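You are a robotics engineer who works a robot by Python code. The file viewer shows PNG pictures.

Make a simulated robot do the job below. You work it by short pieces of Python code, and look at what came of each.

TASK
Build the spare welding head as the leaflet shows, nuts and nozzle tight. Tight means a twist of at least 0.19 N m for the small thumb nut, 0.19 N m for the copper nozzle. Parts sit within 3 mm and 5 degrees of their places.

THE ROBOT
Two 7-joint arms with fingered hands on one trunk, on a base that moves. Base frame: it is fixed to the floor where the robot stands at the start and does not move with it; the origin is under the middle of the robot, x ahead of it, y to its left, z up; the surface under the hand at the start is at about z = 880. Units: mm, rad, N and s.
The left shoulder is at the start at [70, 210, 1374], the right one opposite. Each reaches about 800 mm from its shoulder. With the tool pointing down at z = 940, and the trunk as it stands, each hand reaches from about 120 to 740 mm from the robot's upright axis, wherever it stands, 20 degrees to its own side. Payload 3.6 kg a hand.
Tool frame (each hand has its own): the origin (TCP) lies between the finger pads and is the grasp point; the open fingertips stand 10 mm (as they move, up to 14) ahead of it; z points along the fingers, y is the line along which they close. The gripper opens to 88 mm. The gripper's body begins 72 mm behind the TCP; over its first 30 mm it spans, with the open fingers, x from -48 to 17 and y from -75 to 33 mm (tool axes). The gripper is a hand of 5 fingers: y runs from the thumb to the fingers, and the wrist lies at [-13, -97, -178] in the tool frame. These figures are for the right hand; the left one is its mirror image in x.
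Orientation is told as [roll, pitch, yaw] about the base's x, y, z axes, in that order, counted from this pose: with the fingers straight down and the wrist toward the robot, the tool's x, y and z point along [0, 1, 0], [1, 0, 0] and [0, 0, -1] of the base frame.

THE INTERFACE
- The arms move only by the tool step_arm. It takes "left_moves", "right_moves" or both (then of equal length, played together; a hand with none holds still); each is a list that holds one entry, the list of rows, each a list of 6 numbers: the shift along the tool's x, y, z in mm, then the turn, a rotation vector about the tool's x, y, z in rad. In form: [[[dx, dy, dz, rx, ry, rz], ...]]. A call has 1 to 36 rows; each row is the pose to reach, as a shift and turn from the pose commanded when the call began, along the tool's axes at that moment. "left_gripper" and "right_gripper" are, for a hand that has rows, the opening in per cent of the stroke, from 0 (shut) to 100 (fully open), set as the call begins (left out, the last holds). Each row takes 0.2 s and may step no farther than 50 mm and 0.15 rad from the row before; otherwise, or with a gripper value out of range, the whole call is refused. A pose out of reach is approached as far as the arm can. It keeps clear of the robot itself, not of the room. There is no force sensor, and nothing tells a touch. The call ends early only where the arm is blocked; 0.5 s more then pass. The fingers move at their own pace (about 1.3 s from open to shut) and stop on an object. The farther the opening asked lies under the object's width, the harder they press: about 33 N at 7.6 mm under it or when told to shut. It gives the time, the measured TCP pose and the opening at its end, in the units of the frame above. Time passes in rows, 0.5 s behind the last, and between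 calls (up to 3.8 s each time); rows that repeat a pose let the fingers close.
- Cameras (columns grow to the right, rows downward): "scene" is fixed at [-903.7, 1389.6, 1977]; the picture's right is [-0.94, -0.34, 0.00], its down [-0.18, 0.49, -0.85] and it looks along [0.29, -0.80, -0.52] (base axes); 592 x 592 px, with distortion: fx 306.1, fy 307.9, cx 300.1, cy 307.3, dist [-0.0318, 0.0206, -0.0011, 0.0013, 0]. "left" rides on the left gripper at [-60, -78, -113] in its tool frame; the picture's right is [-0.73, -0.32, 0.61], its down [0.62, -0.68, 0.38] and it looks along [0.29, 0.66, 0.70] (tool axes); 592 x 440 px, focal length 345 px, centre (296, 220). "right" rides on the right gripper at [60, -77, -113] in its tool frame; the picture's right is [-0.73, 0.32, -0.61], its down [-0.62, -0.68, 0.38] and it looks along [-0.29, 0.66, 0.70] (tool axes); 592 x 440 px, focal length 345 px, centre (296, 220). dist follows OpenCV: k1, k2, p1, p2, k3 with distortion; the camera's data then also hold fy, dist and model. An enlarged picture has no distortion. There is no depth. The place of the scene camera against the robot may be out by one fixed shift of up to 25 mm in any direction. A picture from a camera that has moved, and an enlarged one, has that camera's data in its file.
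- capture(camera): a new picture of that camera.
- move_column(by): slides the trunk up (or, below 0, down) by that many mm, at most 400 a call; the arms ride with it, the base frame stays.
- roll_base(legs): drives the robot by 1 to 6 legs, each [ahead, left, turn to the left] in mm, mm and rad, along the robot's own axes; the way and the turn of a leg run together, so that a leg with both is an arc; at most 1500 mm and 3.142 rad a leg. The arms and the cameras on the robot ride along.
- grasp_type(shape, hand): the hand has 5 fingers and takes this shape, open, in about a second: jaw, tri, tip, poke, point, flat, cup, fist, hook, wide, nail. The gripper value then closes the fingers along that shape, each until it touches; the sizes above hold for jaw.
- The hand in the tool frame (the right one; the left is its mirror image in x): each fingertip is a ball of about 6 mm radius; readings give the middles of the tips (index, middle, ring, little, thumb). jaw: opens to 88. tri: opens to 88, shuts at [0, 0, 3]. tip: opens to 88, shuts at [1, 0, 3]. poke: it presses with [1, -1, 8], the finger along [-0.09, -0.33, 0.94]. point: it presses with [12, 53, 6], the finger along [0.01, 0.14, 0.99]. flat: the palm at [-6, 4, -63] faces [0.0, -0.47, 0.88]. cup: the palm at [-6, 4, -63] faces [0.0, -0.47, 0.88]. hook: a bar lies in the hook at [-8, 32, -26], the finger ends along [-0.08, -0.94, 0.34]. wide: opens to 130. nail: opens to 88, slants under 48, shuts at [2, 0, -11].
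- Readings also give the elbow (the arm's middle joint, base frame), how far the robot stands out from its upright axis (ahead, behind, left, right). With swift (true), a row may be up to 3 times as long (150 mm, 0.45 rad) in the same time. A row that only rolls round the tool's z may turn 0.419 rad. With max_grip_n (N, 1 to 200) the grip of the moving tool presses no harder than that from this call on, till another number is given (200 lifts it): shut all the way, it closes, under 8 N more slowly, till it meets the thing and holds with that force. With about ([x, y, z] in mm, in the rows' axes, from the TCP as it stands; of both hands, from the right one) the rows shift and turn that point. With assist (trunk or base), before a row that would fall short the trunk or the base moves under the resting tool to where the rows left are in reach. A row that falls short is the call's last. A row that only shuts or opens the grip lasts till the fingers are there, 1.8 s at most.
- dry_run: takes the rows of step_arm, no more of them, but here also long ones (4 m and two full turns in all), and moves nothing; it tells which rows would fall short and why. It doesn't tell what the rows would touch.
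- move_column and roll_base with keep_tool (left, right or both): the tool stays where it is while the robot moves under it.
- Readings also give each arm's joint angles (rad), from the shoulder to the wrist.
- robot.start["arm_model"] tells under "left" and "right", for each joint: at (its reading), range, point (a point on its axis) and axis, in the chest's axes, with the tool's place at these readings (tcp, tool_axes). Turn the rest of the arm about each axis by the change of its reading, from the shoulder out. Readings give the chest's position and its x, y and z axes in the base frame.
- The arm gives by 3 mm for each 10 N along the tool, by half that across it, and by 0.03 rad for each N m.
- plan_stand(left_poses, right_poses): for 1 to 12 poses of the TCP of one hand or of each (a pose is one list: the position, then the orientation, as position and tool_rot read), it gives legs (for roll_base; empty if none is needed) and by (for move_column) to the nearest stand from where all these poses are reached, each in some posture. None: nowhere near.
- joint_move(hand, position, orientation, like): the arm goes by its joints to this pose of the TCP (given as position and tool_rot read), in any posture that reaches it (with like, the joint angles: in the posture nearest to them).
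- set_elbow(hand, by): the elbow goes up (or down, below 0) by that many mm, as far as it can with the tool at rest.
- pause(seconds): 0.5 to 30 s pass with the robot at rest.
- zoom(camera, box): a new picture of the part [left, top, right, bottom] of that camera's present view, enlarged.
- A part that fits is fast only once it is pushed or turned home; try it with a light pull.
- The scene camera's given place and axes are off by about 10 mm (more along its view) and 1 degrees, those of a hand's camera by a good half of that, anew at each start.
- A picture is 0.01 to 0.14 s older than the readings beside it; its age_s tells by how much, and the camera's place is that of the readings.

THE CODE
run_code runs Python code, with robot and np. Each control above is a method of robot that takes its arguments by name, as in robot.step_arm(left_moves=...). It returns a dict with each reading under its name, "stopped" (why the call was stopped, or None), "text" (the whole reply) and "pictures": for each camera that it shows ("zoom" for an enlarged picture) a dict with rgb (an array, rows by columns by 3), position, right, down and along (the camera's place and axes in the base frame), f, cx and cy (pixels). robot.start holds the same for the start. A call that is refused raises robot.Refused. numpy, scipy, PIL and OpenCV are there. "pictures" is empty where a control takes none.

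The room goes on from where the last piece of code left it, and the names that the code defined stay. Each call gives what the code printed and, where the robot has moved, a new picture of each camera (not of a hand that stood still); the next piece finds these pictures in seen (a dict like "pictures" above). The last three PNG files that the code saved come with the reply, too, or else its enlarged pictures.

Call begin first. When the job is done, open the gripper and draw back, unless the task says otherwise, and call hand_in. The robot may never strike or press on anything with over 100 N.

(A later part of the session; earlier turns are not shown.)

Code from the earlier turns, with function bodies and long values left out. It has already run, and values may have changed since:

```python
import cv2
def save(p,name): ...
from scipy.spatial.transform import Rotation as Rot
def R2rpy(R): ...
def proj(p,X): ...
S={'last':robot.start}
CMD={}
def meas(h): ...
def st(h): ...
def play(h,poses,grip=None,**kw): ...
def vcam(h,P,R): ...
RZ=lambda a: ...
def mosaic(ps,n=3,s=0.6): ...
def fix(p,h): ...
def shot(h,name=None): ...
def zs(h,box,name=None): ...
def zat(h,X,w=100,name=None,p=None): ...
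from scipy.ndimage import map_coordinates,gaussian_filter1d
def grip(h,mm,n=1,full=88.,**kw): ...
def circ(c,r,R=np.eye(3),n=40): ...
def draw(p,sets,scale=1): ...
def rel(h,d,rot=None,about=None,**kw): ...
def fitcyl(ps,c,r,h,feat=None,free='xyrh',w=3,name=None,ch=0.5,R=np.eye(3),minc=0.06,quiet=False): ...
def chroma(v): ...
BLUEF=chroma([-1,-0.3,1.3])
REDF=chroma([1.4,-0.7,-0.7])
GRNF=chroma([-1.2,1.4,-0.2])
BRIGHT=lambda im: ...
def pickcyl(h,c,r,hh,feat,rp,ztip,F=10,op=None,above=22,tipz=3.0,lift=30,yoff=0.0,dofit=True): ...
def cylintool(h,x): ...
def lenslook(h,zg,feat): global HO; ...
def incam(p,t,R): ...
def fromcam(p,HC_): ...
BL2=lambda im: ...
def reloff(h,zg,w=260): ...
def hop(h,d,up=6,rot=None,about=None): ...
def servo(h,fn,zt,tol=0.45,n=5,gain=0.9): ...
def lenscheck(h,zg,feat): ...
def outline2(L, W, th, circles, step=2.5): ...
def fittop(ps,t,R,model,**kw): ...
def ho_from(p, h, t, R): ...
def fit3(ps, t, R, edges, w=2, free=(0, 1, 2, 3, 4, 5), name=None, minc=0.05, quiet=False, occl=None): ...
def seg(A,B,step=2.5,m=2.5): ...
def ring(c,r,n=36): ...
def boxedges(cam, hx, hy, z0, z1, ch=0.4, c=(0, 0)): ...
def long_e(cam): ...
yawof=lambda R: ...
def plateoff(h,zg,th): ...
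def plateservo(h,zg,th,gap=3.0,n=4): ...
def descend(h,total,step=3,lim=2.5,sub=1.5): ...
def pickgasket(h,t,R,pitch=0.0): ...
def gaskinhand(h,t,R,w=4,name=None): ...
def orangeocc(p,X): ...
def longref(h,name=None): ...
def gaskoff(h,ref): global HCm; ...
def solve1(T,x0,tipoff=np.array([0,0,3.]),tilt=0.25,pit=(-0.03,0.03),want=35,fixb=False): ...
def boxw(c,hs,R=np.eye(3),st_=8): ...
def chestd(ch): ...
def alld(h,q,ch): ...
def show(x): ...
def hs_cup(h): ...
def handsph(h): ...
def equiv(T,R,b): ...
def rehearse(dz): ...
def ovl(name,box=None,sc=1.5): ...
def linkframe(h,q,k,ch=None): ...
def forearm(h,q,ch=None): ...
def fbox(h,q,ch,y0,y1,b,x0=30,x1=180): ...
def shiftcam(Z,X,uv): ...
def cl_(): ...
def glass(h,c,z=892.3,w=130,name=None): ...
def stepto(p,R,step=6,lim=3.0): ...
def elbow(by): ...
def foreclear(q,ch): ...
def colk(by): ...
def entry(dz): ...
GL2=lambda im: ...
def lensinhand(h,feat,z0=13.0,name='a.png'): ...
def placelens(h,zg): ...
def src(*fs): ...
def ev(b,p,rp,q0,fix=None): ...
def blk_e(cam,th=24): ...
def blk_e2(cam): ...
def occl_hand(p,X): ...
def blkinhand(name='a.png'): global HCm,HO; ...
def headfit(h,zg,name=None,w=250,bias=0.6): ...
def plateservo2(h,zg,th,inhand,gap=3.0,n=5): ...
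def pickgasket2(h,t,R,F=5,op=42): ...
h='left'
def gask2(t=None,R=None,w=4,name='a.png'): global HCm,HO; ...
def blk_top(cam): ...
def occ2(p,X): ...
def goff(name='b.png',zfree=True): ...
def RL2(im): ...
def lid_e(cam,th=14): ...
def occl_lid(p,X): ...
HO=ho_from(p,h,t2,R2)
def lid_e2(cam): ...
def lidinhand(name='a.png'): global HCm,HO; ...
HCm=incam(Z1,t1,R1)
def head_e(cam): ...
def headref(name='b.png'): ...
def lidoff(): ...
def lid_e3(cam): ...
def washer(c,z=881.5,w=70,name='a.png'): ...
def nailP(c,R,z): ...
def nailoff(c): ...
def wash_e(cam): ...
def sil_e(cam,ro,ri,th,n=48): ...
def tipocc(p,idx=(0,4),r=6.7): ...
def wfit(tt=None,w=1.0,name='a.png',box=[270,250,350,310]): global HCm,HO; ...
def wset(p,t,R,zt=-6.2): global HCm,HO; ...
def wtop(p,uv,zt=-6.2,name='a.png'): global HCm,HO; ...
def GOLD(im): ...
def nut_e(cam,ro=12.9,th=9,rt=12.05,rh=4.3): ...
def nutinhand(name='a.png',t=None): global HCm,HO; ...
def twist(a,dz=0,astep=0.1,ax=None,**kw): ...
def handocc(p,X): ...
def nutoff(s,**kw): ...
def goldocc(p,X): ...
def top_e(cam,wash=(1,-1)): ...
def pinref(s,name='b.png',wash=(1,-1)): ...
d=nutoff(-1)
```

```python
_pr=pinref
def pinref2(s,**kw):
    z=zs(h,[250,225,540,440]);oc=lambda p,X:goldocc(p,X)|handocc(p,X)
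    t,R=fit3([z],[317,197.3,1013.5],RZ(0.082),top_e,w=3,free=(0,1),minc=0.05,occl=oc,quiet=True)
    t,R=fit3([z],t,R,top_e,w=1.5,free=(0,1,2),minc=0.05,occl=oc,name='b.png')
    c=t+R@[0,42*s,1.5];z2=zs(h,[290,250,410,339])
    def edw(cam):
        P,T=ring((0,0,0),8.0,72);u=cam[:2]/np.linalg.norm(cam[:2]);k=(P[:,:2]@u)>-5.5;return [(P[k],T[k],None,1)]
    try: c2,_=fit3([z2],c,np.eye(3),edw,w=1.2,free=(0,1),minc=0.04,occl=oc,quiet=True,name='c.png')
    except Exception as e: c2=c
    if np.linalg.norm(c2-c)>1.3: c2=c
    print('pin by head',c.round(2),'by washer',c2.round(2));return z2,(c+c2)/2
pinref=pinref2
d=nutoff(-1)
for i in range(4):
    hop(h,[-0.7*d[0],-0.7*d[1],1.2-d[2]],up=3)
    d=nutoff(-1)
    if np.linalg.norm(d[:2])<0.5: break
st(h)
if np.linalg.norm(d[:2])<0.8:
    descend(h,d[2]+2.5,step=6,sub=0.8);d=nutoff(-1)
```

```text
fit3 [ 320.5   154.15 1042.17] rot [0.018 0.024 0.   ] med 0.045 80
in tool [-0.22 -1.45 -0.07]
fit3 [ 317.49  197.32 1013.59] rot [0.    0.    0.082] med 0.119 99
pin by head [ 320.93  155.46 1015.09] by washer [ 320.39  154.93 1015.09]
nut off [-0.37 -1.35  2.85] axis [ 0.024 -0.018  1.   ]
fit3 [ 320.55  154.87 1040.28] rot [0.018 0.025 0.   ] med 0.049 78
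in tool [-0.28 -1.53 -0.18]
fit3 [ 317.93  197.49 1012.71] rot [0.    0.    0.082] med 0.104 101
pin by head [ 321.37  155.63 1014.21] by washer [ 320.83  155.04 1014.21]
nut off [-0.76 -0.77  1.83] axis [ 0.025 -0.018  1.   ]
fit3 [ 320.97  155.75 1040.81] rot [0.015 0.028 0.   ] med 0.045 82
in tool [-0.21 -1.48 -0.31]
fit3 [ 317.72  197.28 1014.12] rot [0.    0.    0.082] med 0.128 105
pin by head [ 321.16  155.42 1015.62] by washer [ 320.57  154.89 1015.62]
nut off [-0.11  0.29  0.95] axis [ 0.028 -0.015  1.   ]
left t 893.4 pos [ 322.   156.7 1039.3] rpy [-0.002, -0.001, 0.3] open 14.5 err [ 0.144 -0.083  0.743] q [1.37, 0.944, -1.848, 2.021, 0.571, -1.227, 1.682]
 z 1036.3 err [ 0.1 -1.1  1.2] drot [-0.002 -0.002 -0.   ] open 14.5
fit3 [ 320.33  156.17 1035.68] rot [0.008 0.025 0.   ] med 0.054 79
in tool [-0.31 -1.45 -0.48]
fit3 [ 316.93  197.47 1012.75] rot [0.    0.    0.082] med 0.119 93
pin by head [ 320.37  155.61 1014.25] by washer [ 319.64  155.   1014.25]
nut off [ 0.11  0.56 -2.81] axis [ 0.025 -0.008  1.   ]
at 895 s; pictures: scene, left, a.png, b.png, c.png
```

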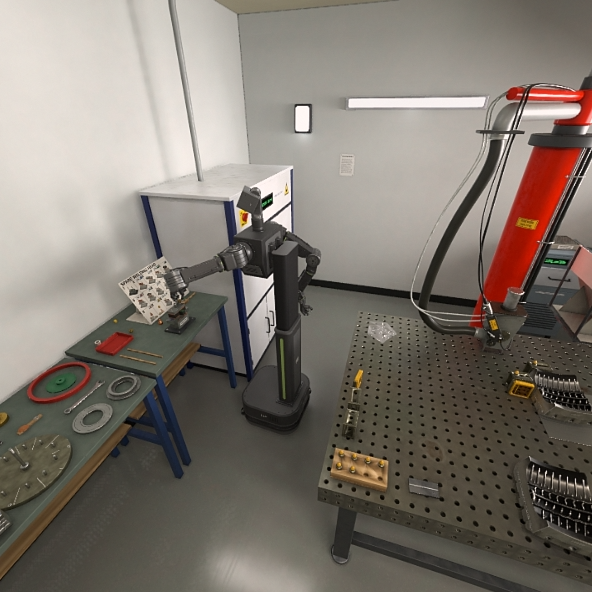

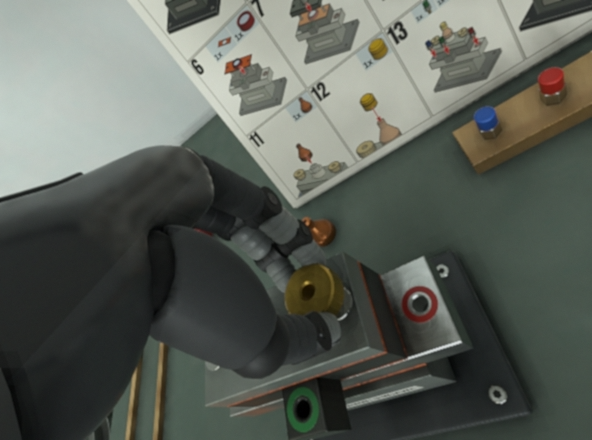

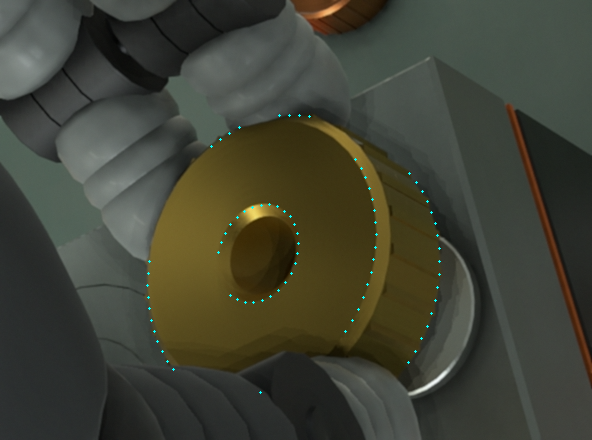

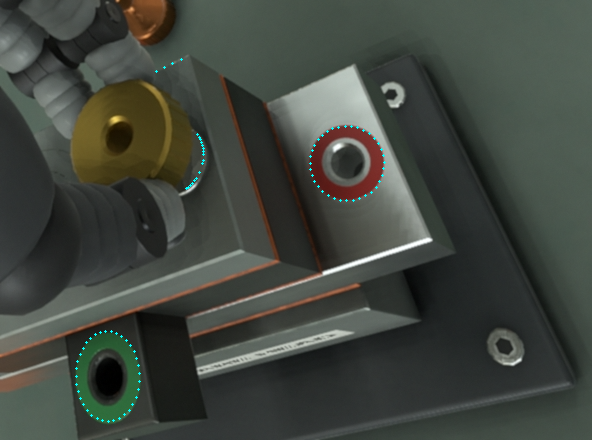

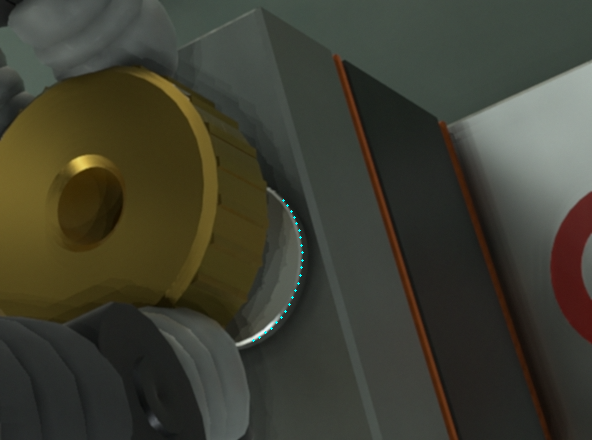

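```python
for i in range(8):
    descend(h,1.5,step=1.5,sub=0.75)
    d=nutoff(-1)
    if meas(h)[0][2]-CMD[h][0][2]>2.6 or HO[0][2]<-1.2: break
```

```text
z 1036.1 err [ 0.1 -1.   2.5] drot [-0.002 -0.002 -0.   ] open 14.5
fit3 [ 320.33  156.19 1035.41] rot [0.005 0.013 0.   ] med 0.047 81
in tool [-0.3  -1.45 -0.51]
fit3 [ 316.93  197.52 1012.59] rot [0.    0.    0.082] med 0.13 95
pin by head [ 320.37  155.66 1014.09] by washer [ 319.68  155.05 1014.09]
nut off [ 0.08  0.53 -2.92] axis [ 0.013 -0.005  1.   ]
 z 1033.5 err [-0.6  0.4  1.4] drot [-0.002 -0.002 -0.   ] open 14.5
fit3 [ 320.55  155.17 1033.28] rot [0.013 0.02  0.   ] med 0.045 81
in tool [-0.67 -1.65 -0.29]
fit3 [ 316.95  196.61 1012.3 ] rot [0.    0.    0.082] med 0.089 90
pin by head [ 320.39  154.76 1013.8 ] by washer [ 319.88  154.17 1013.8 ]
nut off [ 0.2   0.4  -4.75] axis [ 0.02  -0.013  1.   ]
 z 1031.9 err [ 0.1 -0.2  1.3] drot [-0.002 -0.002 -0.   ] open 14.6
fit3 [ 320.86  155.67 1033.35] rot [0.023 0.028 0.   ] med 0.049 82
in tool [-0.38 -1.55 -0.75]
fit3 [ 317.33  197.33 1014.47] rot [0.    0.    0.082] med 0.083 75
pin by head [ 320.77  155.47 1015.97] by washer [ 320.77  155.47 1015.97]
nut off [-0.13 -0.11 -6.85] axis [ 0.028 -0.023  0.999]
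 z 1030.2 err [-0.2  0.3  1.1] drot [-0.002 -0.002 -0.   ] open 14.6
fit3 [ 321.28  155.74 1029.32] rot [-0.03   0.018 -0.   ] med 0.073 84
in tool [-0.33 -1.52 -0.92]
fit3 [ 317.44  196.66 1012.67] rot [0.    0.    0.082] med 0.086 75
pin by head [ 320.88  154.8  1014.17] by washer [ 320.88  154.8  1014.17]
nut off [ 0.18  0.63 -9.09] axis [0.018 0.03  0.999]
 z 1029.9 err [-0.2  0.2  2.3] drot [-0.002 -0.002 -0.   ] open 14.6
fit3 [ 321.2   155.74 1029.42] rot [-0.03   0.013 -0.   ] med 0.071 85
in tool [-0.31 -1.59 -1.32]
fit3 [ 317.44  196.74 1012.61] rot [0.    0.    0.082] med 0.083 74
pin by head [ 320.88  154.88 1014.11] by washer [ 320.88  154.88 1014.11]
nut off [ 0.1   0.55 -8.93] axis [0.013 0.03  0.999]
at 898 s; pictures: scene, left, c.png, a.png, b.png
```

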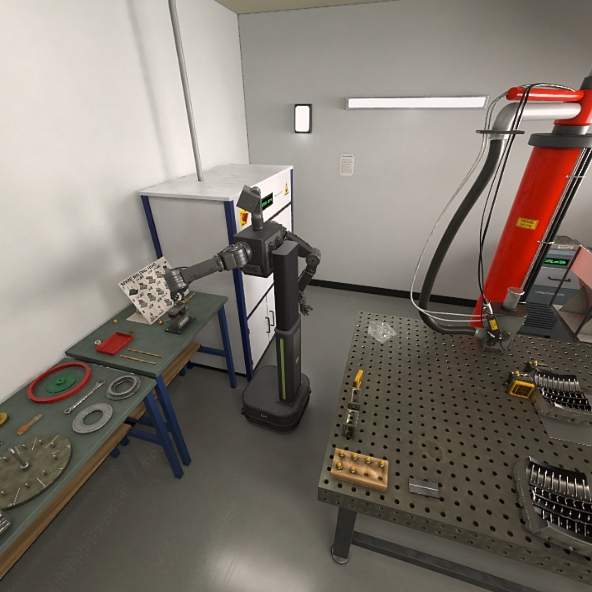

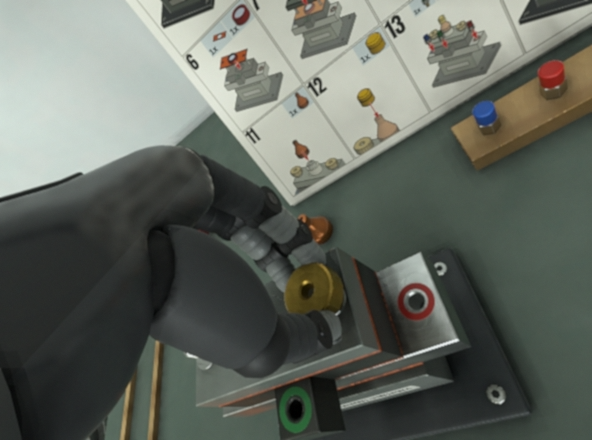

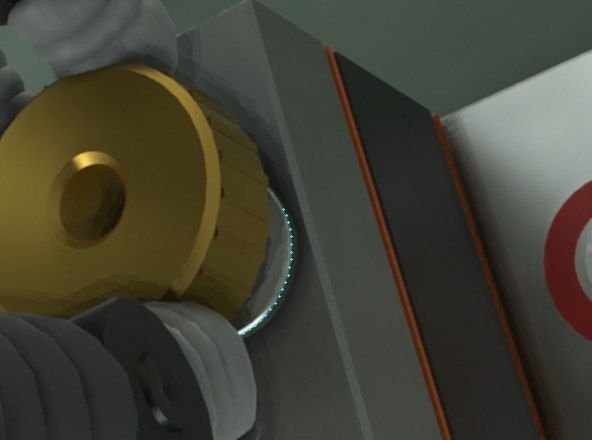

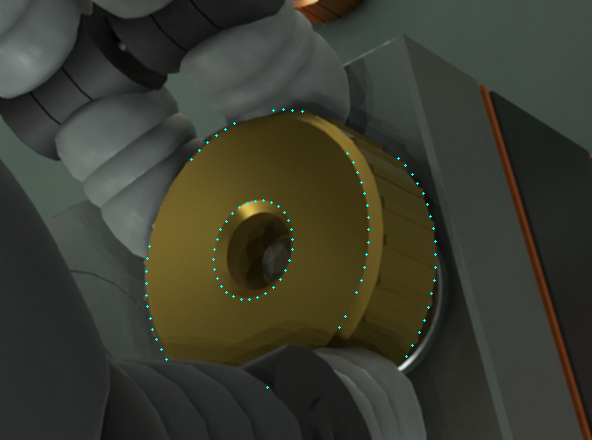

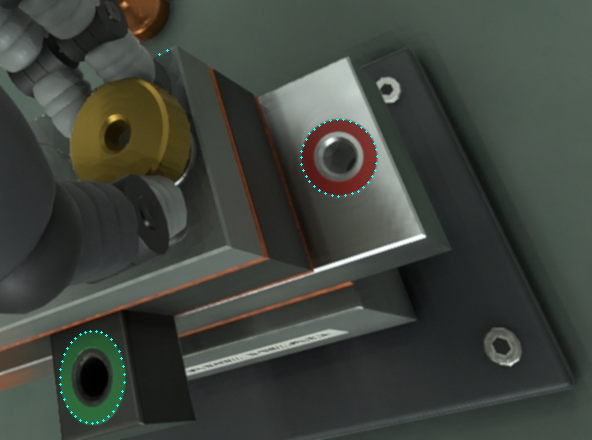

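```python
descend(h,1,step=1,sub=0.5)
d=nutoff(-1)
ims=[zs(h,[255,240,375,329])]
for i in range(3):
    twist(-0.38,dz=-0.1);st(h)
    d=nutoff(-1);ims.append(zs(h,[255,240,375,329]))
save(mosaic(ims,2,1),'a.png')
```

```text
z 1029.2 err [-0.6  0.3  2.6] drot [-0.001 -0.003 -0.   ] open 15.0
fit3 [ 321.13  156.5  1029.52] rot [-0.03   0.016 -0.   ] med 0.069 86
in tool [-0.39 -1.59 -1.65]
fit3 [ 317.45  197.55 1012.51] rot [0.    0.    0.082] med 0.078 74
pin by head [ 320.89  155.69 1014.01] by washer [ 320.89  155.69 1014.01]
nut off [ 0.03  0.49 -8.73] axis [0.016 0.03  0.999]
left t 899.6 pos [ 322.9  156.  1028.2] rpy [0.002, -0.004, -0.076] open 15.1 err [ 0.833 -0.203  1.692] q [1.386, 1.018, -1.909, 1.984, 0.565, -0.892, 1.342]
fit3 [ 321.56  156.56 1029.6 ] rot [-0.019  0.029 -0.   ] med 0.054 83
in tool [-0.3  -1.52 -1.54]
fit3 [ 317.71  197.92 1012.27] rot [0.    0.    0.082] med 0.06 55
pin by head [ 321.15  156.07 1013.77] by washer [ 321.15  156.07 1013.77]
nut off [ 0.09  0.28 -8.41] axis [0.029 0.019 0.999]
left t 900.9 pos [ 322.3  156.9 1028.1] rpy [0.0, -0.003, -0.459] open 15.8 err [0.276 1.281 1.692] q [1.51, 1.044, -2.053, 1.909, 0.798, -0.552, 0.86]
fit3 [ 322.05  156.85 1028.45] rot [-0.017  0.012 -0.   ] med 0.049 95
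in tool [ 0.55 -0.7  -1.18]
fit3 [ 317.39  198.36 1011.91] rot [0.    0.    0.082] med 0.085 53
pin by head [ 320.83  156.5  1013.41] by washer [ 320.83  156.5  1013.41]
nut off [ 0.84  0.28 -9.19] axis [0.012 0.017 1.   ]
left t 902.3 pos [ 322.3  156.5 1027.9] rpy [0.002, -0.001, -0.839] open 16.5 err [0.602 0.965 1.592] q [1.634, 1.012, -2.187, 1.794, 1.529, -0.368, -0.089]
fit3 [ 321.58  156.26 1028.33] rot [0.003 0.025 0.   ] med 0.047 92
in tool [ 0.83 -1.08 -1.49]
fit3 [ 316.98  198.59 1012.08] rot [0.    0.    0.082] med 0.123 94
pin by head [ 320.42  156.73 1013.58] by washer [ 320.42  156.73 1013.58]
nut off [ 0.78 -0.4  -9.49] axis [ 0.024 -0.003  1.   ]
at 902 s; pictures: scene, left, b.png, a.png
```

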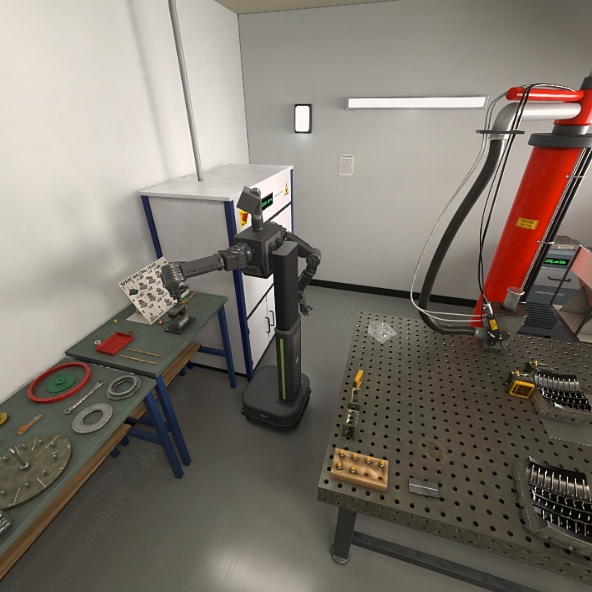

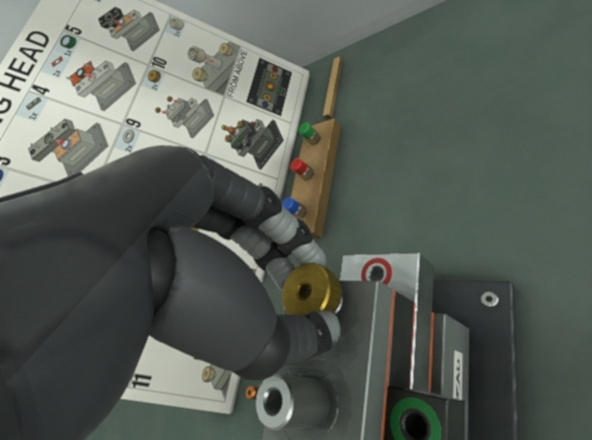

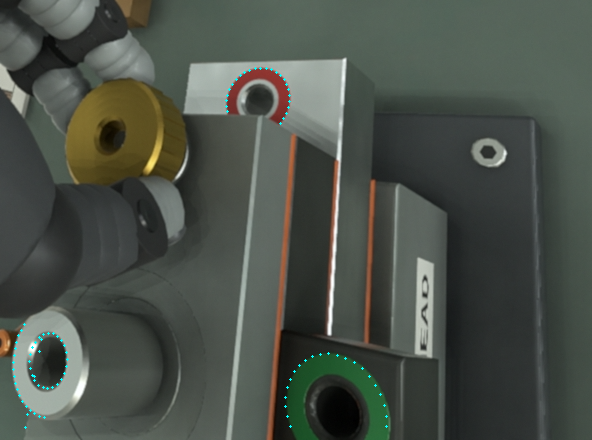

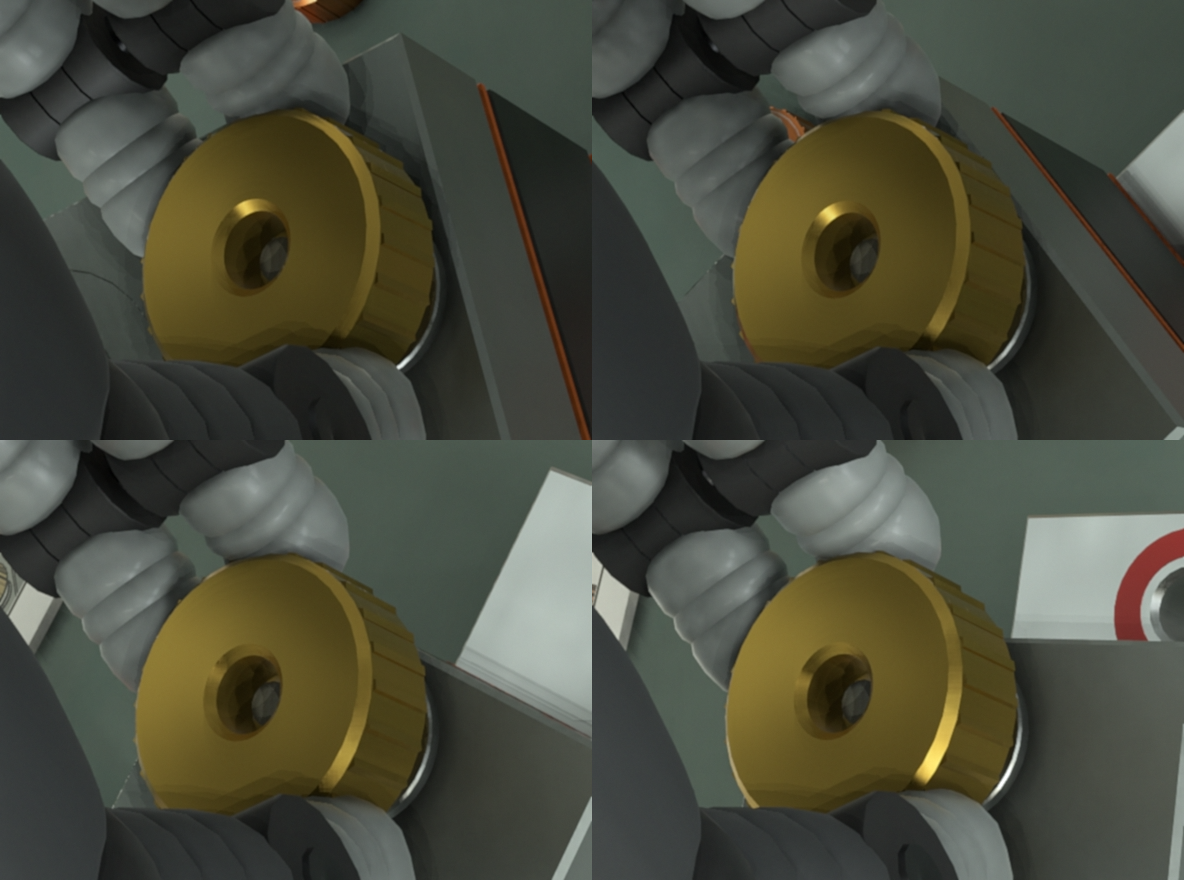

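```python
def ribprof(p,t,r=13.05,zs_=(-3,-4,-5,-6,-7),span=0.85):
    u=p['position']-t;a0=np.arctan2(u[1],u[0]);a=a0+np.linspace(-span,span*0.55,400)*-1
    g=np.log(p['rgb'].astype(float).sum(2)+10);pr=0
    for z in zs_:
        uv=proj(p,t+np.c_[r*np.cos(a),r*np.sin(a),0*a+z]);pr=pr+map_coordinates(g,[uv[:,1]-.5,uv[:,0]-.5],order=1)
    pr=gaussian_filter1d(pr,1.5)-gaussian_filter1d(pr,10);return a-a0,pr
def ribshift(A,B,mx=0.135):
    a,p1=A;_,p2=B;da=a[1]-a[0];K=int(mx/abs(da));cs=[np.corrcoef(p1[K:-K],p2[K+k:len(p2)-K+k])[0,1] for k in range(-K,K+1)]
    k=int(np.argmax(cs));return round((k-K)*da,3),round(cs[k],2)
def nutlook():
    global HO,HCm
    import io,contextlib
    with contextlib.redirect_stdout(io.StringIO()): p,t,R=nutinhand()
    return p,t,ribprof(p,t)
def yawerr(): return round(float(Rot.from_matrix(meas(h)[1]@CMD[h][1].T).as_rotvec()[2]),4)
def stroke(F=10,y0=0.3,a=1.14,n=3,want=np.array([0,-1.3,-1.3]),op=35,dz=-0.12,look=nutlook,pre=0.0):
    grip(h,op,n=2,max_grip_n=200)
    twist(y0-R2rpy(CMD[h][1])[2],astep=0.145)
    for k in range(3):
        p,t,A=look();d=p['R']@(HO[0]-want)
        if np.linalg.norm(d[:2])<0.8 and abs(d[2])<1.0: break
        rel(h,d*0.85,step=2)
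    play(h,[CMD[h]]*3,grip=0,max_grip_n=F)
    if pre: rel(h,[0,0,-pre],step=1)
    p,t,A=look();out=[];ims=[p];y_0=yawerr()
    for i in range(n):
        twist(-a/n,dz=dz);p,t,B=look();out.append((ribshift(A,B),yawerr()));A=B;ims.append(p)
    print('t',S['last']['t'],'open',S['last']['left_opening'],'in tool',HO[0].round(1),'top z',t[2].round(1),'err',(meas(h)[0]-CMD[h][0]).round(1),'yaw0',y_0,'slip',[(float(o[0][0]),float(o[0][1]),o[1]) for o in out])
    return ims,out
ims,out=stroke()
save(mosaic(ims,2,1),'a.png')
d=nutoff(-1)
```

```text
t 913.6 open 16.0 in tool [ 1.1 -0.6 -0.9] top z 1029.0 err [ 0.6 -0.7  0.1] yaw0 -0.002 slip [(0.089, 0.57, 0.005), (-0.086, 0.75, -0.0), (0.05, 0.8, -0.001)]
fit3 [ 322.61  156.29 1028.58] rot [ 0.003  0.03  -0.   ] med 0.044 83
in tool [ 1.07 -0.58 -0.86]
fit3 [ 317.76  198.68 1012.85] rot [0.    0.    0.082] med 0.135 94
pin by head [ 321.2   156.82 1014.35] by washer [ 321.2   156.82 1014.35]
nut off [  1.03  -0.46 -10.  ] axis [ 0.03  -0.003  1.   ]
at 914 s; pictures: scene, a.png, b.png
```

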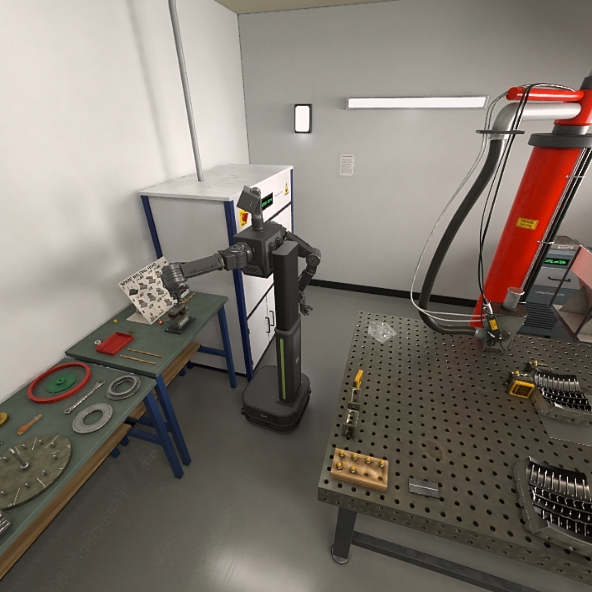

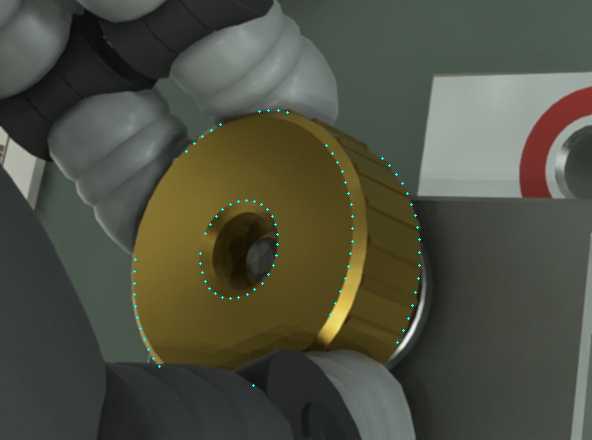

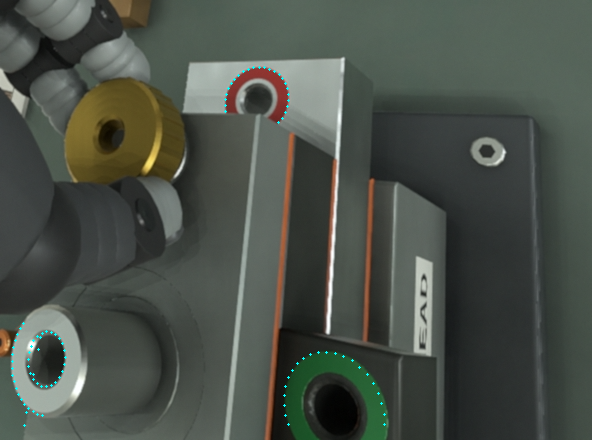

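```python
def crop(p,t,w=200,s=3):
    u=proj(p,t-[0,0,3]).astype(int);im=p['rgb'][max(0,u[1]-150):u[1]+150,max(0,u[0]-130):u[0]+170];return cv2.resize(cv2.convertScaleAbs(im,alpha=1.6),(480,480),interpolation=cv2.INTER_CUBIC)
save(mosaic([crop(p,fromcam(p,HCm)[0]) for p in ims],2,1),'m.png')
t=fromcam(ims[-1],HCm)[0];zz=zat(h,t,40);save(cv2.convertScaleAbs(zz['rgb'],alpha=2),'n.png')
```

```text
at 914 s; pictures: m.png, n.png
```

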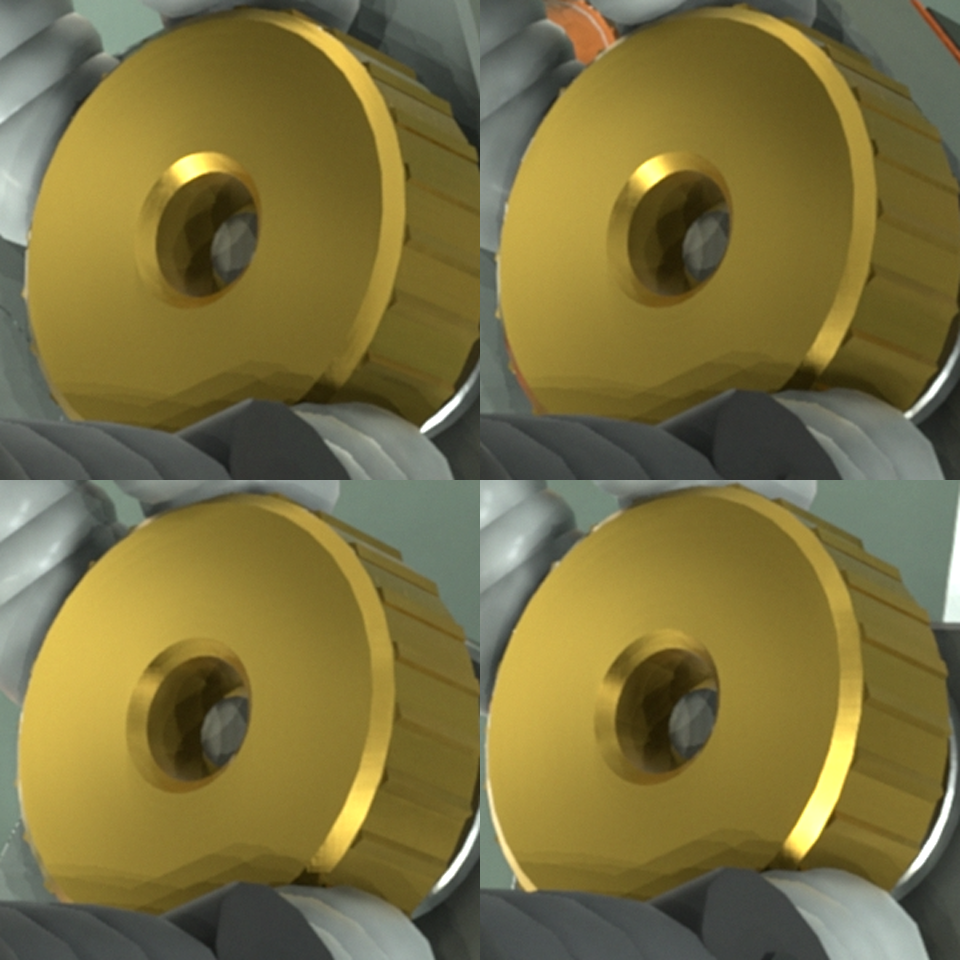

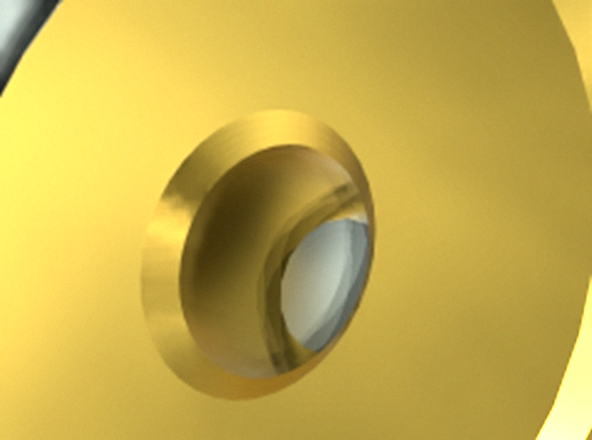

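```python
def pindepth(name=None):
    t,R=fromcam(shot(h),HCm);z=zat(h,t,60)
    c,_=fit3([z],t,np.eye(3),lambda c:[ring((0,0,-0.9),3.35,48)+(None,1)],w=0.5,free=(0,1),minc=0.03,quiet=True)
    # where does the grey pin top begin, along the line of a falling vertical?
    u=z['position']-c;u[2]=0;u/=np.linalg.norm(u);dd=np.arange(-1.5,5,0.02)
    G=GOLD(z['rgb'].astype(float));sc=0
    for a in np.linspace(-0.5,0.5,9):
        e=RZ(a)@(-u)*2.1;uv=proj(z,c+e+np.outer(-dd,[0,0,1.]));sc=sc+gaussian_filter1d(map_coordinates(G,[uv[:,1]-.5,uv[:,0]-.5],order=1),3,order=1)
    k=sc[10:-10].argmin()+10
    if name: save(draw(z,[(circ(c+[0,0,-0.9],3.35,n=24),(255,0,0)),(circ(c-[0,0,dd[k]],2.1,n=24),(0,255,255))]),name)
    return round(dd[k],2)
print(pindepth('n.png'))
ims,out=stroke(n=12,dz=-0.02,pre=1.8)
print(sum(o[0][0] for o in out),pindepth('m.png'))
```

```text
4.12
t 929.3 open 15.4 in tool [ 0.4 -1.8 -2. ] top z 1029.8 err [ 1.3 -0.7  1.9] yaw0 0.001 slip [(0.073, 0.82, 0.006), (0.013, 0.94, 0.0), (-0.0, 0.95, 0.004), (-0.003, 0.96, 0.004), (-0.02, 0.93, 0.002), (0.003, 0.98, -0.001), (-0.0, 0.97, 0.003), (-0.0, 0.96, 0.003), (0.003, 0.98, -0.003), (-0.007, 0.96, 0.001), (-0.007, 0.97, 0.001), (-0.0, 0.98, 0.003)]
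0.05499999999999999 3.9
at 929 s; pictures: scene, n.png, a.png, m.png
```

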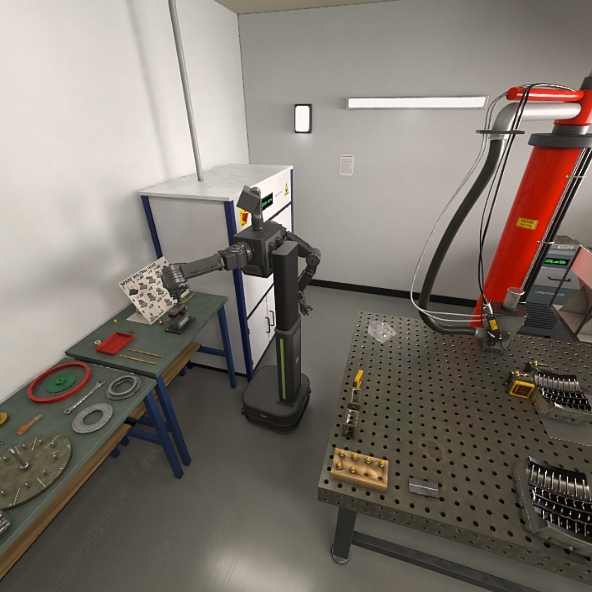

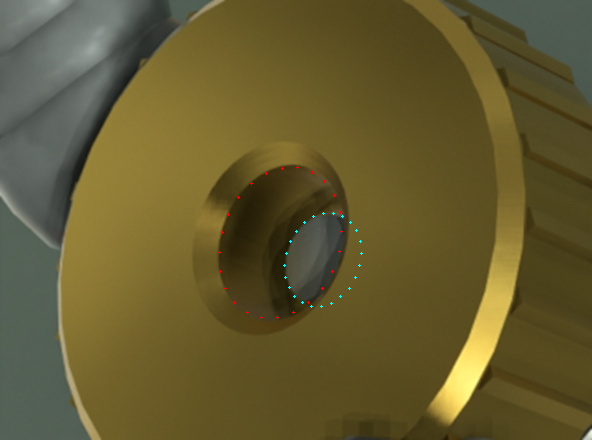

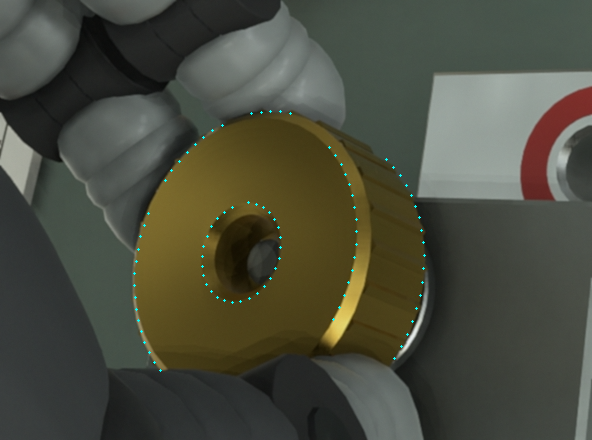

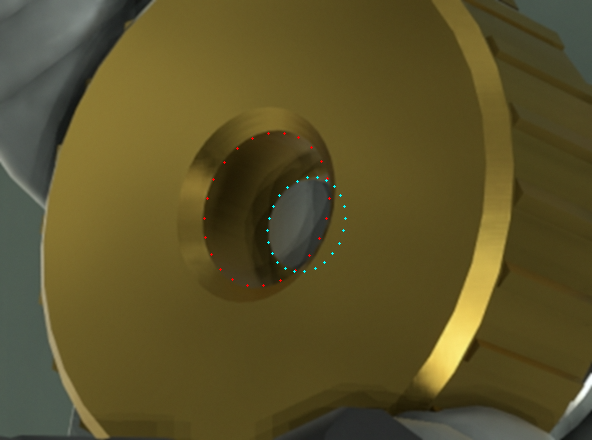

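```python
last=3.9
for k in range(7):
    ims,out=stroke(n=3,dz=-0.06,pre=1.0)
    pd=pindepth('m.png');print('   depth',pd)
    if last-pd<0.04 and min(abs(o[0][0]) for o in out[1:])>0.06: break
    last=pd
```

```text
t 940.1 open 14.7 in tool [ 1.2 -0.9 -1.9] top z 1028.6 err [ 1.3 -1.1  2. ] yaw0 -0.001 slip [(0.083, 0.57, -0.003), (-0.046, 0.58, 0.001), (0.01, 0.73, -0.0)]
   depth 3.76
t 952.0 open 17.5 in tool [ 0.8 -1.2 -2.5] top z 1028.4 err [ 0.7 -1.4  0.8] yaw0 0.002 slip [(0.063, 0.66, 0.005), (-0.013, 0.62, 0.003), (0.013, 0.63, 0.002)]
   depth 3.58
t 963.4 open 17.6 in tool [ 0.9 -1.1 -1.7] top z 1027.5 err [ 0.7 -1.9  1.1] yaw0 -0.003 slip [(0.109, 0.66, -0.001), (-0.063, 0.45, 0.003), (-0.01, 0.86, 0.0)]
   depth 3.44
t 974.7 open 16.0 in tool [ 1.6 -0.3 -1.8] top z 1028.9 err [-0.7 -1.7  1.1] yaw0 -0.003 slip [(0.092, 0.73, 0.003), (0.007, 0.59, 0.005), (-0.033, 0.87, -0.003)]
   depth 3.24
t 985.4 open 17.3 in tool [ 0.4 -0.4 -1.8] top z 1027.1 err [ 0.4 -0.6  1.1] yaw0 0.001 slip [(0.03, 0.56, 0.007), (-0.033, 0.54, 0.006), (-0.02, 0.88, 0.002)]
   depth 3.06
t 996.5 open 16.4 in tool [ 1.1 -0.2 -0.8] top z 1027.2 err [-0.1 -0.6  1.2] yaw0 0.002 slip [(0.122, 0.48, 0.005), (-0.056, 0.67, 0.002), (0.043, 0.86, 0.0)]
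   depth 2.92
t 1007.7 open 16.4 in tool [ 1.6 -1.  -1.6] top z 1028.5 err [ 0.1 -1.6  0.1] yaw0 0.001 slip [(0.112, 0.8, 0.001), (-0.013, 0.61, 0.0), (-0.066, 0.83, 0.0)]
   depth 2.74
at 1008 s; pictures: scene, a.png, m.png
```

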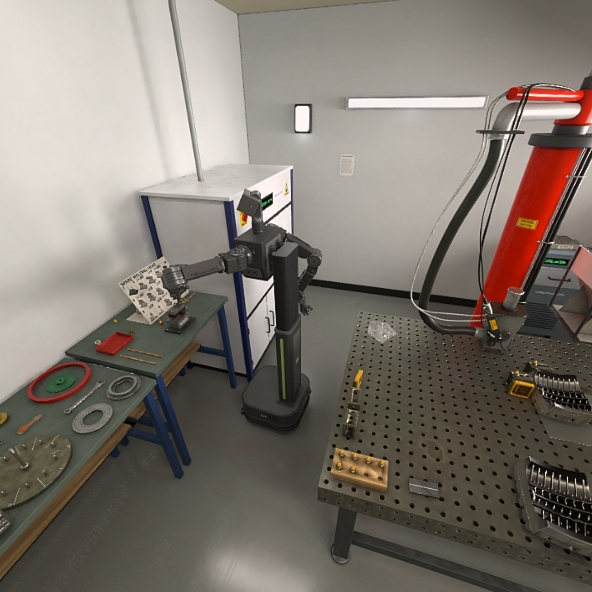

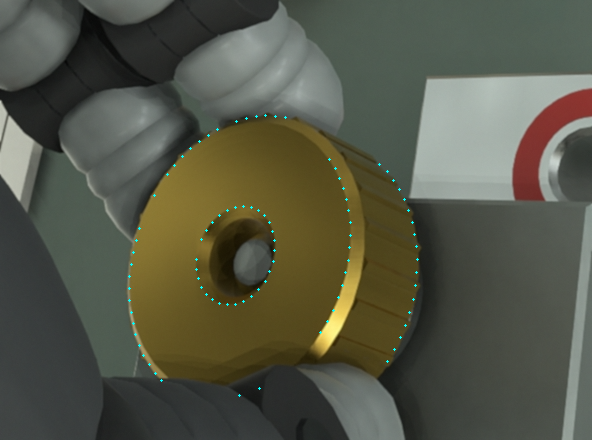

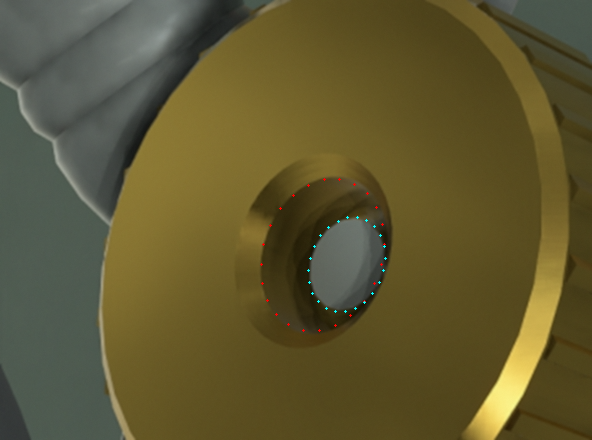

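```python
for k in range(10):
    ims,out=stroke(n=3,dz=-0.06,pre=0.8)
    pd=pindepth('m.png');print('   depth',pd)
    if last-pd<0.07: break
    last=pd
```

```text
t 1018.5 open 15.6 in tool [ 0.9 -1.8 -2.3] top z 1029.0 err [ 0.3 -0.2 -0.6] yaw0 -0.001 slip [(0.073, 0.72, 0.001), (-0.003, 0.76, 0.001), (-0.003, 0.63, 0.002)]
   depth 2.58
t 1031.1 open 16.7 in tool [ 0.5 -0.6 -1.8] top z 1028.1 err [ 0.9 -1.   1.9] yaw0 0.004 slip [(-0.05, 0.53, 0.006), (0.033, 0.68, 0.003), (-0.069, 0.6, 0.004)]
   depth 2.44
t 1042.4 open 16.1 in tool [ 0.7 -1.5 -0.9] top z 1027.5 err [ 0.7 -1.5  1.1] yaw0 0.002 slip [(0.119, 0.79, 0.0), (-0.053, 0.81, 0.001), (0.036, 0.92, -0.001)]
   depth 2.28
t 1054.3 open 18.5 in tool [ 0.4 -1.  -2.1] top z 1027.4 err [ 0.5 -0.6 -0.1] yaw0 0.002 slip [(0.056, 0.71, -0.001), (0.046, 0.47, 0.005), (-0.023, 0.93, -0.002)]
   depth 2.08
t 1066.1 open 18.1 in tool [ 0.5 -0.8 -2.2] top z 1028.3 err [ 0.5 -0.4  0.9] yaw0 0.004 slip [(0.092, 0.71, 0.001), (-0.033, 0.86, 0.004), (0.04, 0.91, 0.004)]
   depth 1.86
t 1078.1 open 18.0 in tool [ 1.  -0.8 -0.6] top z 1026.9 err [-0.2  0.   0.1] yaw0 0.004 slip [(0.033, 0.81, 0.006), (0.05, 0.59, 0.007), (0.076, 0.91, -0.002)]
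   depth 1.44
t 1089.7 open 18.6 in tool [ 0.5 -1.4 -2.6] top z 1026.6 err [ 0.  -1.2  0.8] yaw0 0.002 slip [(0.102, 0.8, 0.005), (-0.017, 0.7, 0.004), (-0.056, 0.68, 0.006)]
   depth 1.3
t 1101.9 open 15.6 in tool [ 1.  -0.3 -1.7] top z 1026.2 err [ 0.2 -0.  -1.1] yaw0 0.005 slip [(0.102, 0.47, -0.002), (-0.033, 0.39, 0.004), (0.017, 0.86, 0.008)]
   depth 1.0
t 1114.7 open 15.3 in tool [ 1.4 -0.1 -2. ] top z 1027.5 err [ 0.7 -0.8 -0.4] yaw0 -0.002 slip [(0.106, 0.6, 0.003), (-0.063, 0.68, 0.004), (0.043, 0.87, 0.004)]
   depth 0.88
t 1126.9 open 11.1 in tool [ 0.1  0.1 -2.5] top z 1027.0 err [-0.7 -0.4 -0.9] yaw0 0.004 slip [(0.112, 0.53, 0.003), (0.053, 0.88, 0.007), (-0.017, 0.85, 0.004)]
   depth 0.74
at 1127 s; pictures: scene, left, a.png, m.png
```

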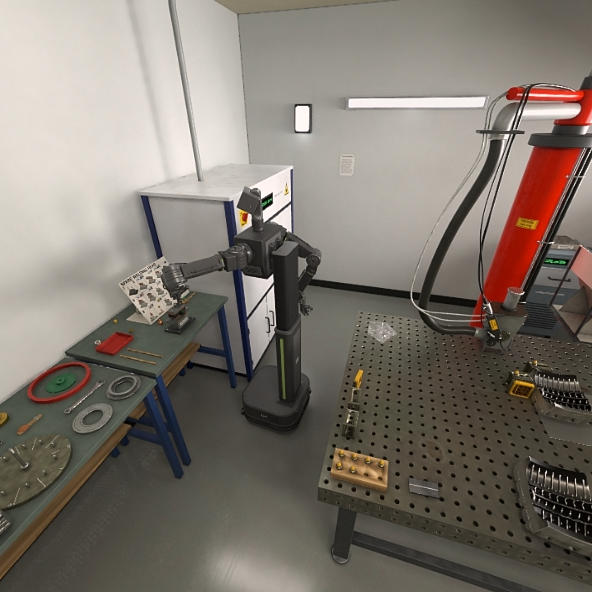

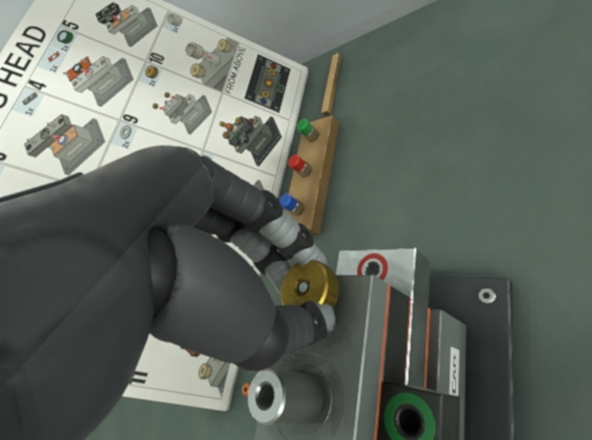

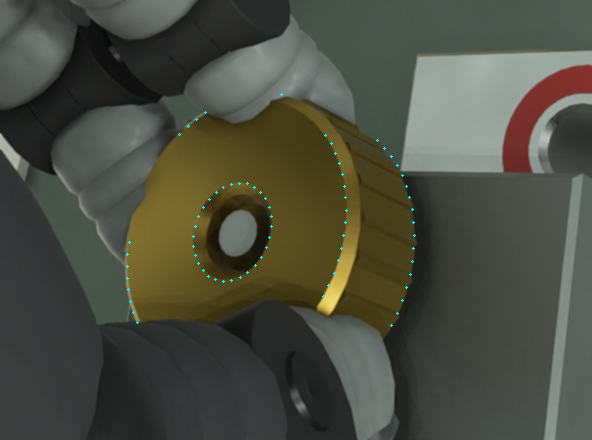

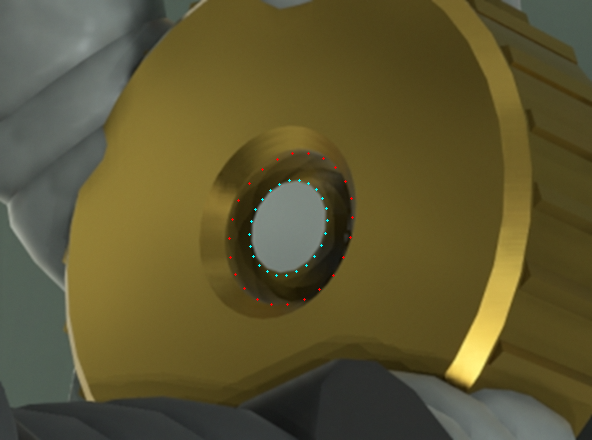

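```python
W2_=np.array([0,-1.3,-2.8])
ims,out=stroke(n=12,dz=-0.01,pre=0.5,want=W2_,F=10)
print(sum(o[0][0] for o in out),pindepth('m.png'))
```

```text
t 1142.1 open 13.3 in tool [-0.5  0.5 -2.8] top z 1026.4 err [-0.8  1.   0.3] yaw0 0.002 slip [(0.079, 0.5, 0.005), (-0.0, 0.94, 0.007), (-0.003, 0.97, 0.004), (-0.013, 0.89, 0.005), (-0.007, 0.91, 0.01), (0.033, 0.23, 0.001), (0.089, 0.72, 0.006), (-0.007, 0.91, 0.001), (-0.069, 0.5, 0.006), (-0.003, 0.86, 0.007), (-0.03, 0.43, 0.004), (-0.089, 0.92, 0.002)]
-0.020000000000000018 0.62
at 1142 s; pictures: scene, a.png, m.png
```

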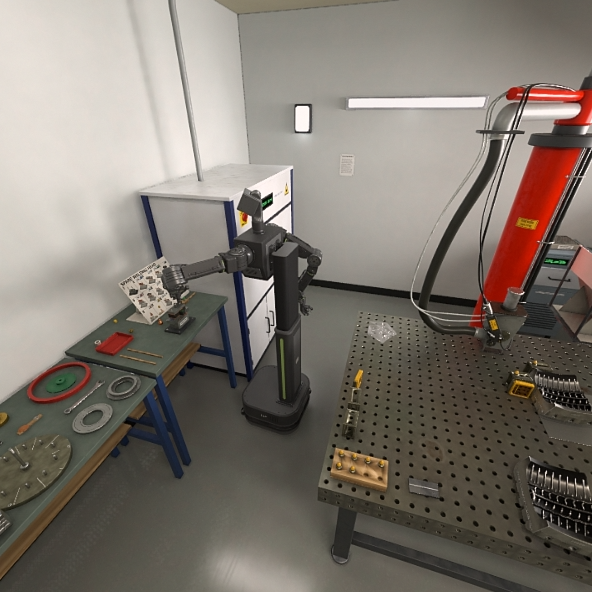

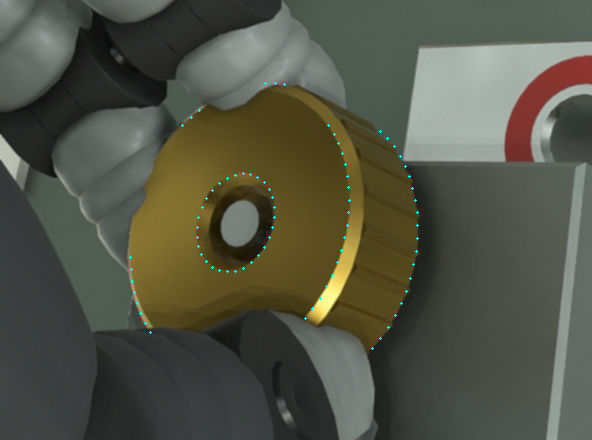

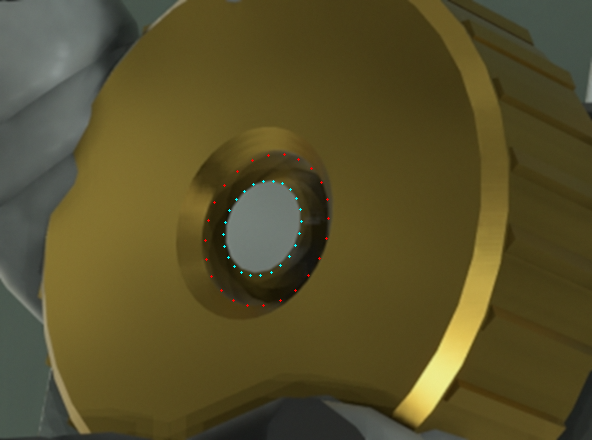

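```python
def kymo(ims,ts,name='k.png',r=13.05,z0=0.5,z1=-5):
    rows=[]
    for p,t in zip(ims,ts):
        u=p['position']-t;a0=np.arctan2(u[1],u[0]);a=a0-np.linspace(-1.1,0.45,900);zz=np.linspace(z0,z1,50)
        X=t+np.stack([np.tile(r*np.cos(a),(50,1)),np.tile(r*np.sin(a),(50,1)),np.tile(zz[:,None],(1,900))],-1);uv=proj(p,X).astype(np.float32)
        im=cv2.remap(p['rgb'],uv[...,0]-.5,uv[...,1]-.5,cv2.INTER_CUBIC).astype(float).sum(2)
        im=im/cv2.GaussianBlur(im,(0,0),25);rows.append(np.clip(128+(im-1)*400,0,255).astype(np.uint8))
    save(np.vstack(rows),name)
def refit_t(p,t):
    t,R=fit3([p],t,np.eye(3),nut_e,w=1.5,free=(0,1),minc=0.04,quiet=True);t,R=fit3([p],t,np.eye(3),nut_e,w=0.6,free=(0,1,2),minc=0.04,quiet=True);return t
def kymo2(ims): kymo(ims,[refit_t(p,fromcam(p,HCm)[0]) for p in ims])
kymo2(ims)
```

```text
at 1142 s; pictures: k.png
```

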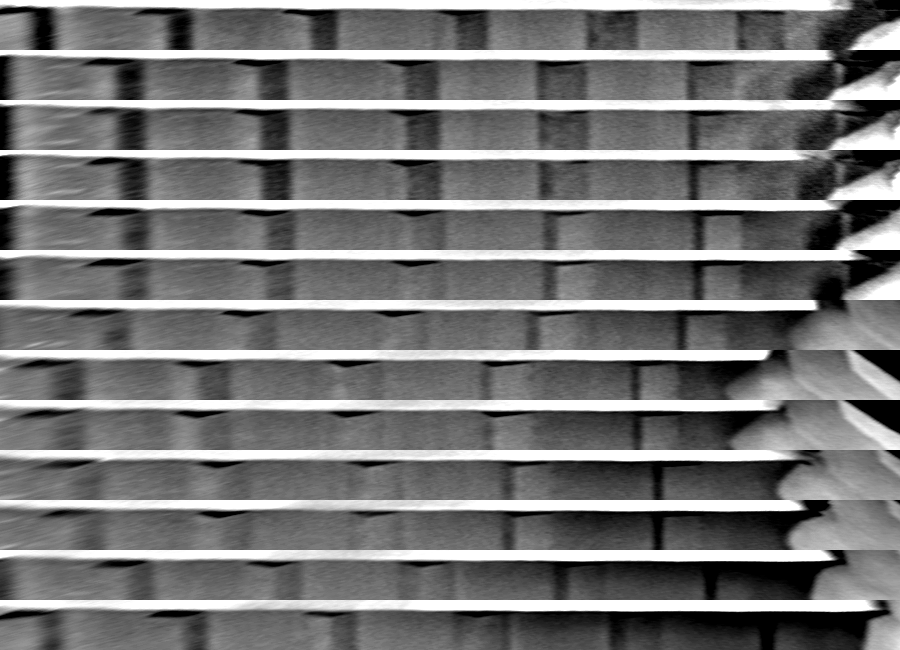

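```python
last=0.62
for k in range(6):
    ims,out=stroke(n=6,dz=-0.03,pre=0.5,want=np.array([0,-1.3,-2.0]),F=12)
    pd=pindepth('m.png');print('   depth',pd)
    if last-pd<0.05: break
    last=pd
kymo2(ims)
```

```text
t 1154.3 open 4.1 in tool [-1.3 -1.7 -3.3] top z 1026.2 err [ 2.   0.3 -0.1] yaw0 0.005 slip [(0.122, 0.66, 0.004), (-0.013, 0.63, 0.005), (0.089, 0.88, 0.007), (-0.026, 0.63, 0.008), (0.069, 0.86, 0.003), (-0.066, 0.62, 0.001)]
   depth 0.64
at 1154 s; pictures: scene, left, a.png, m.png, k.png
```

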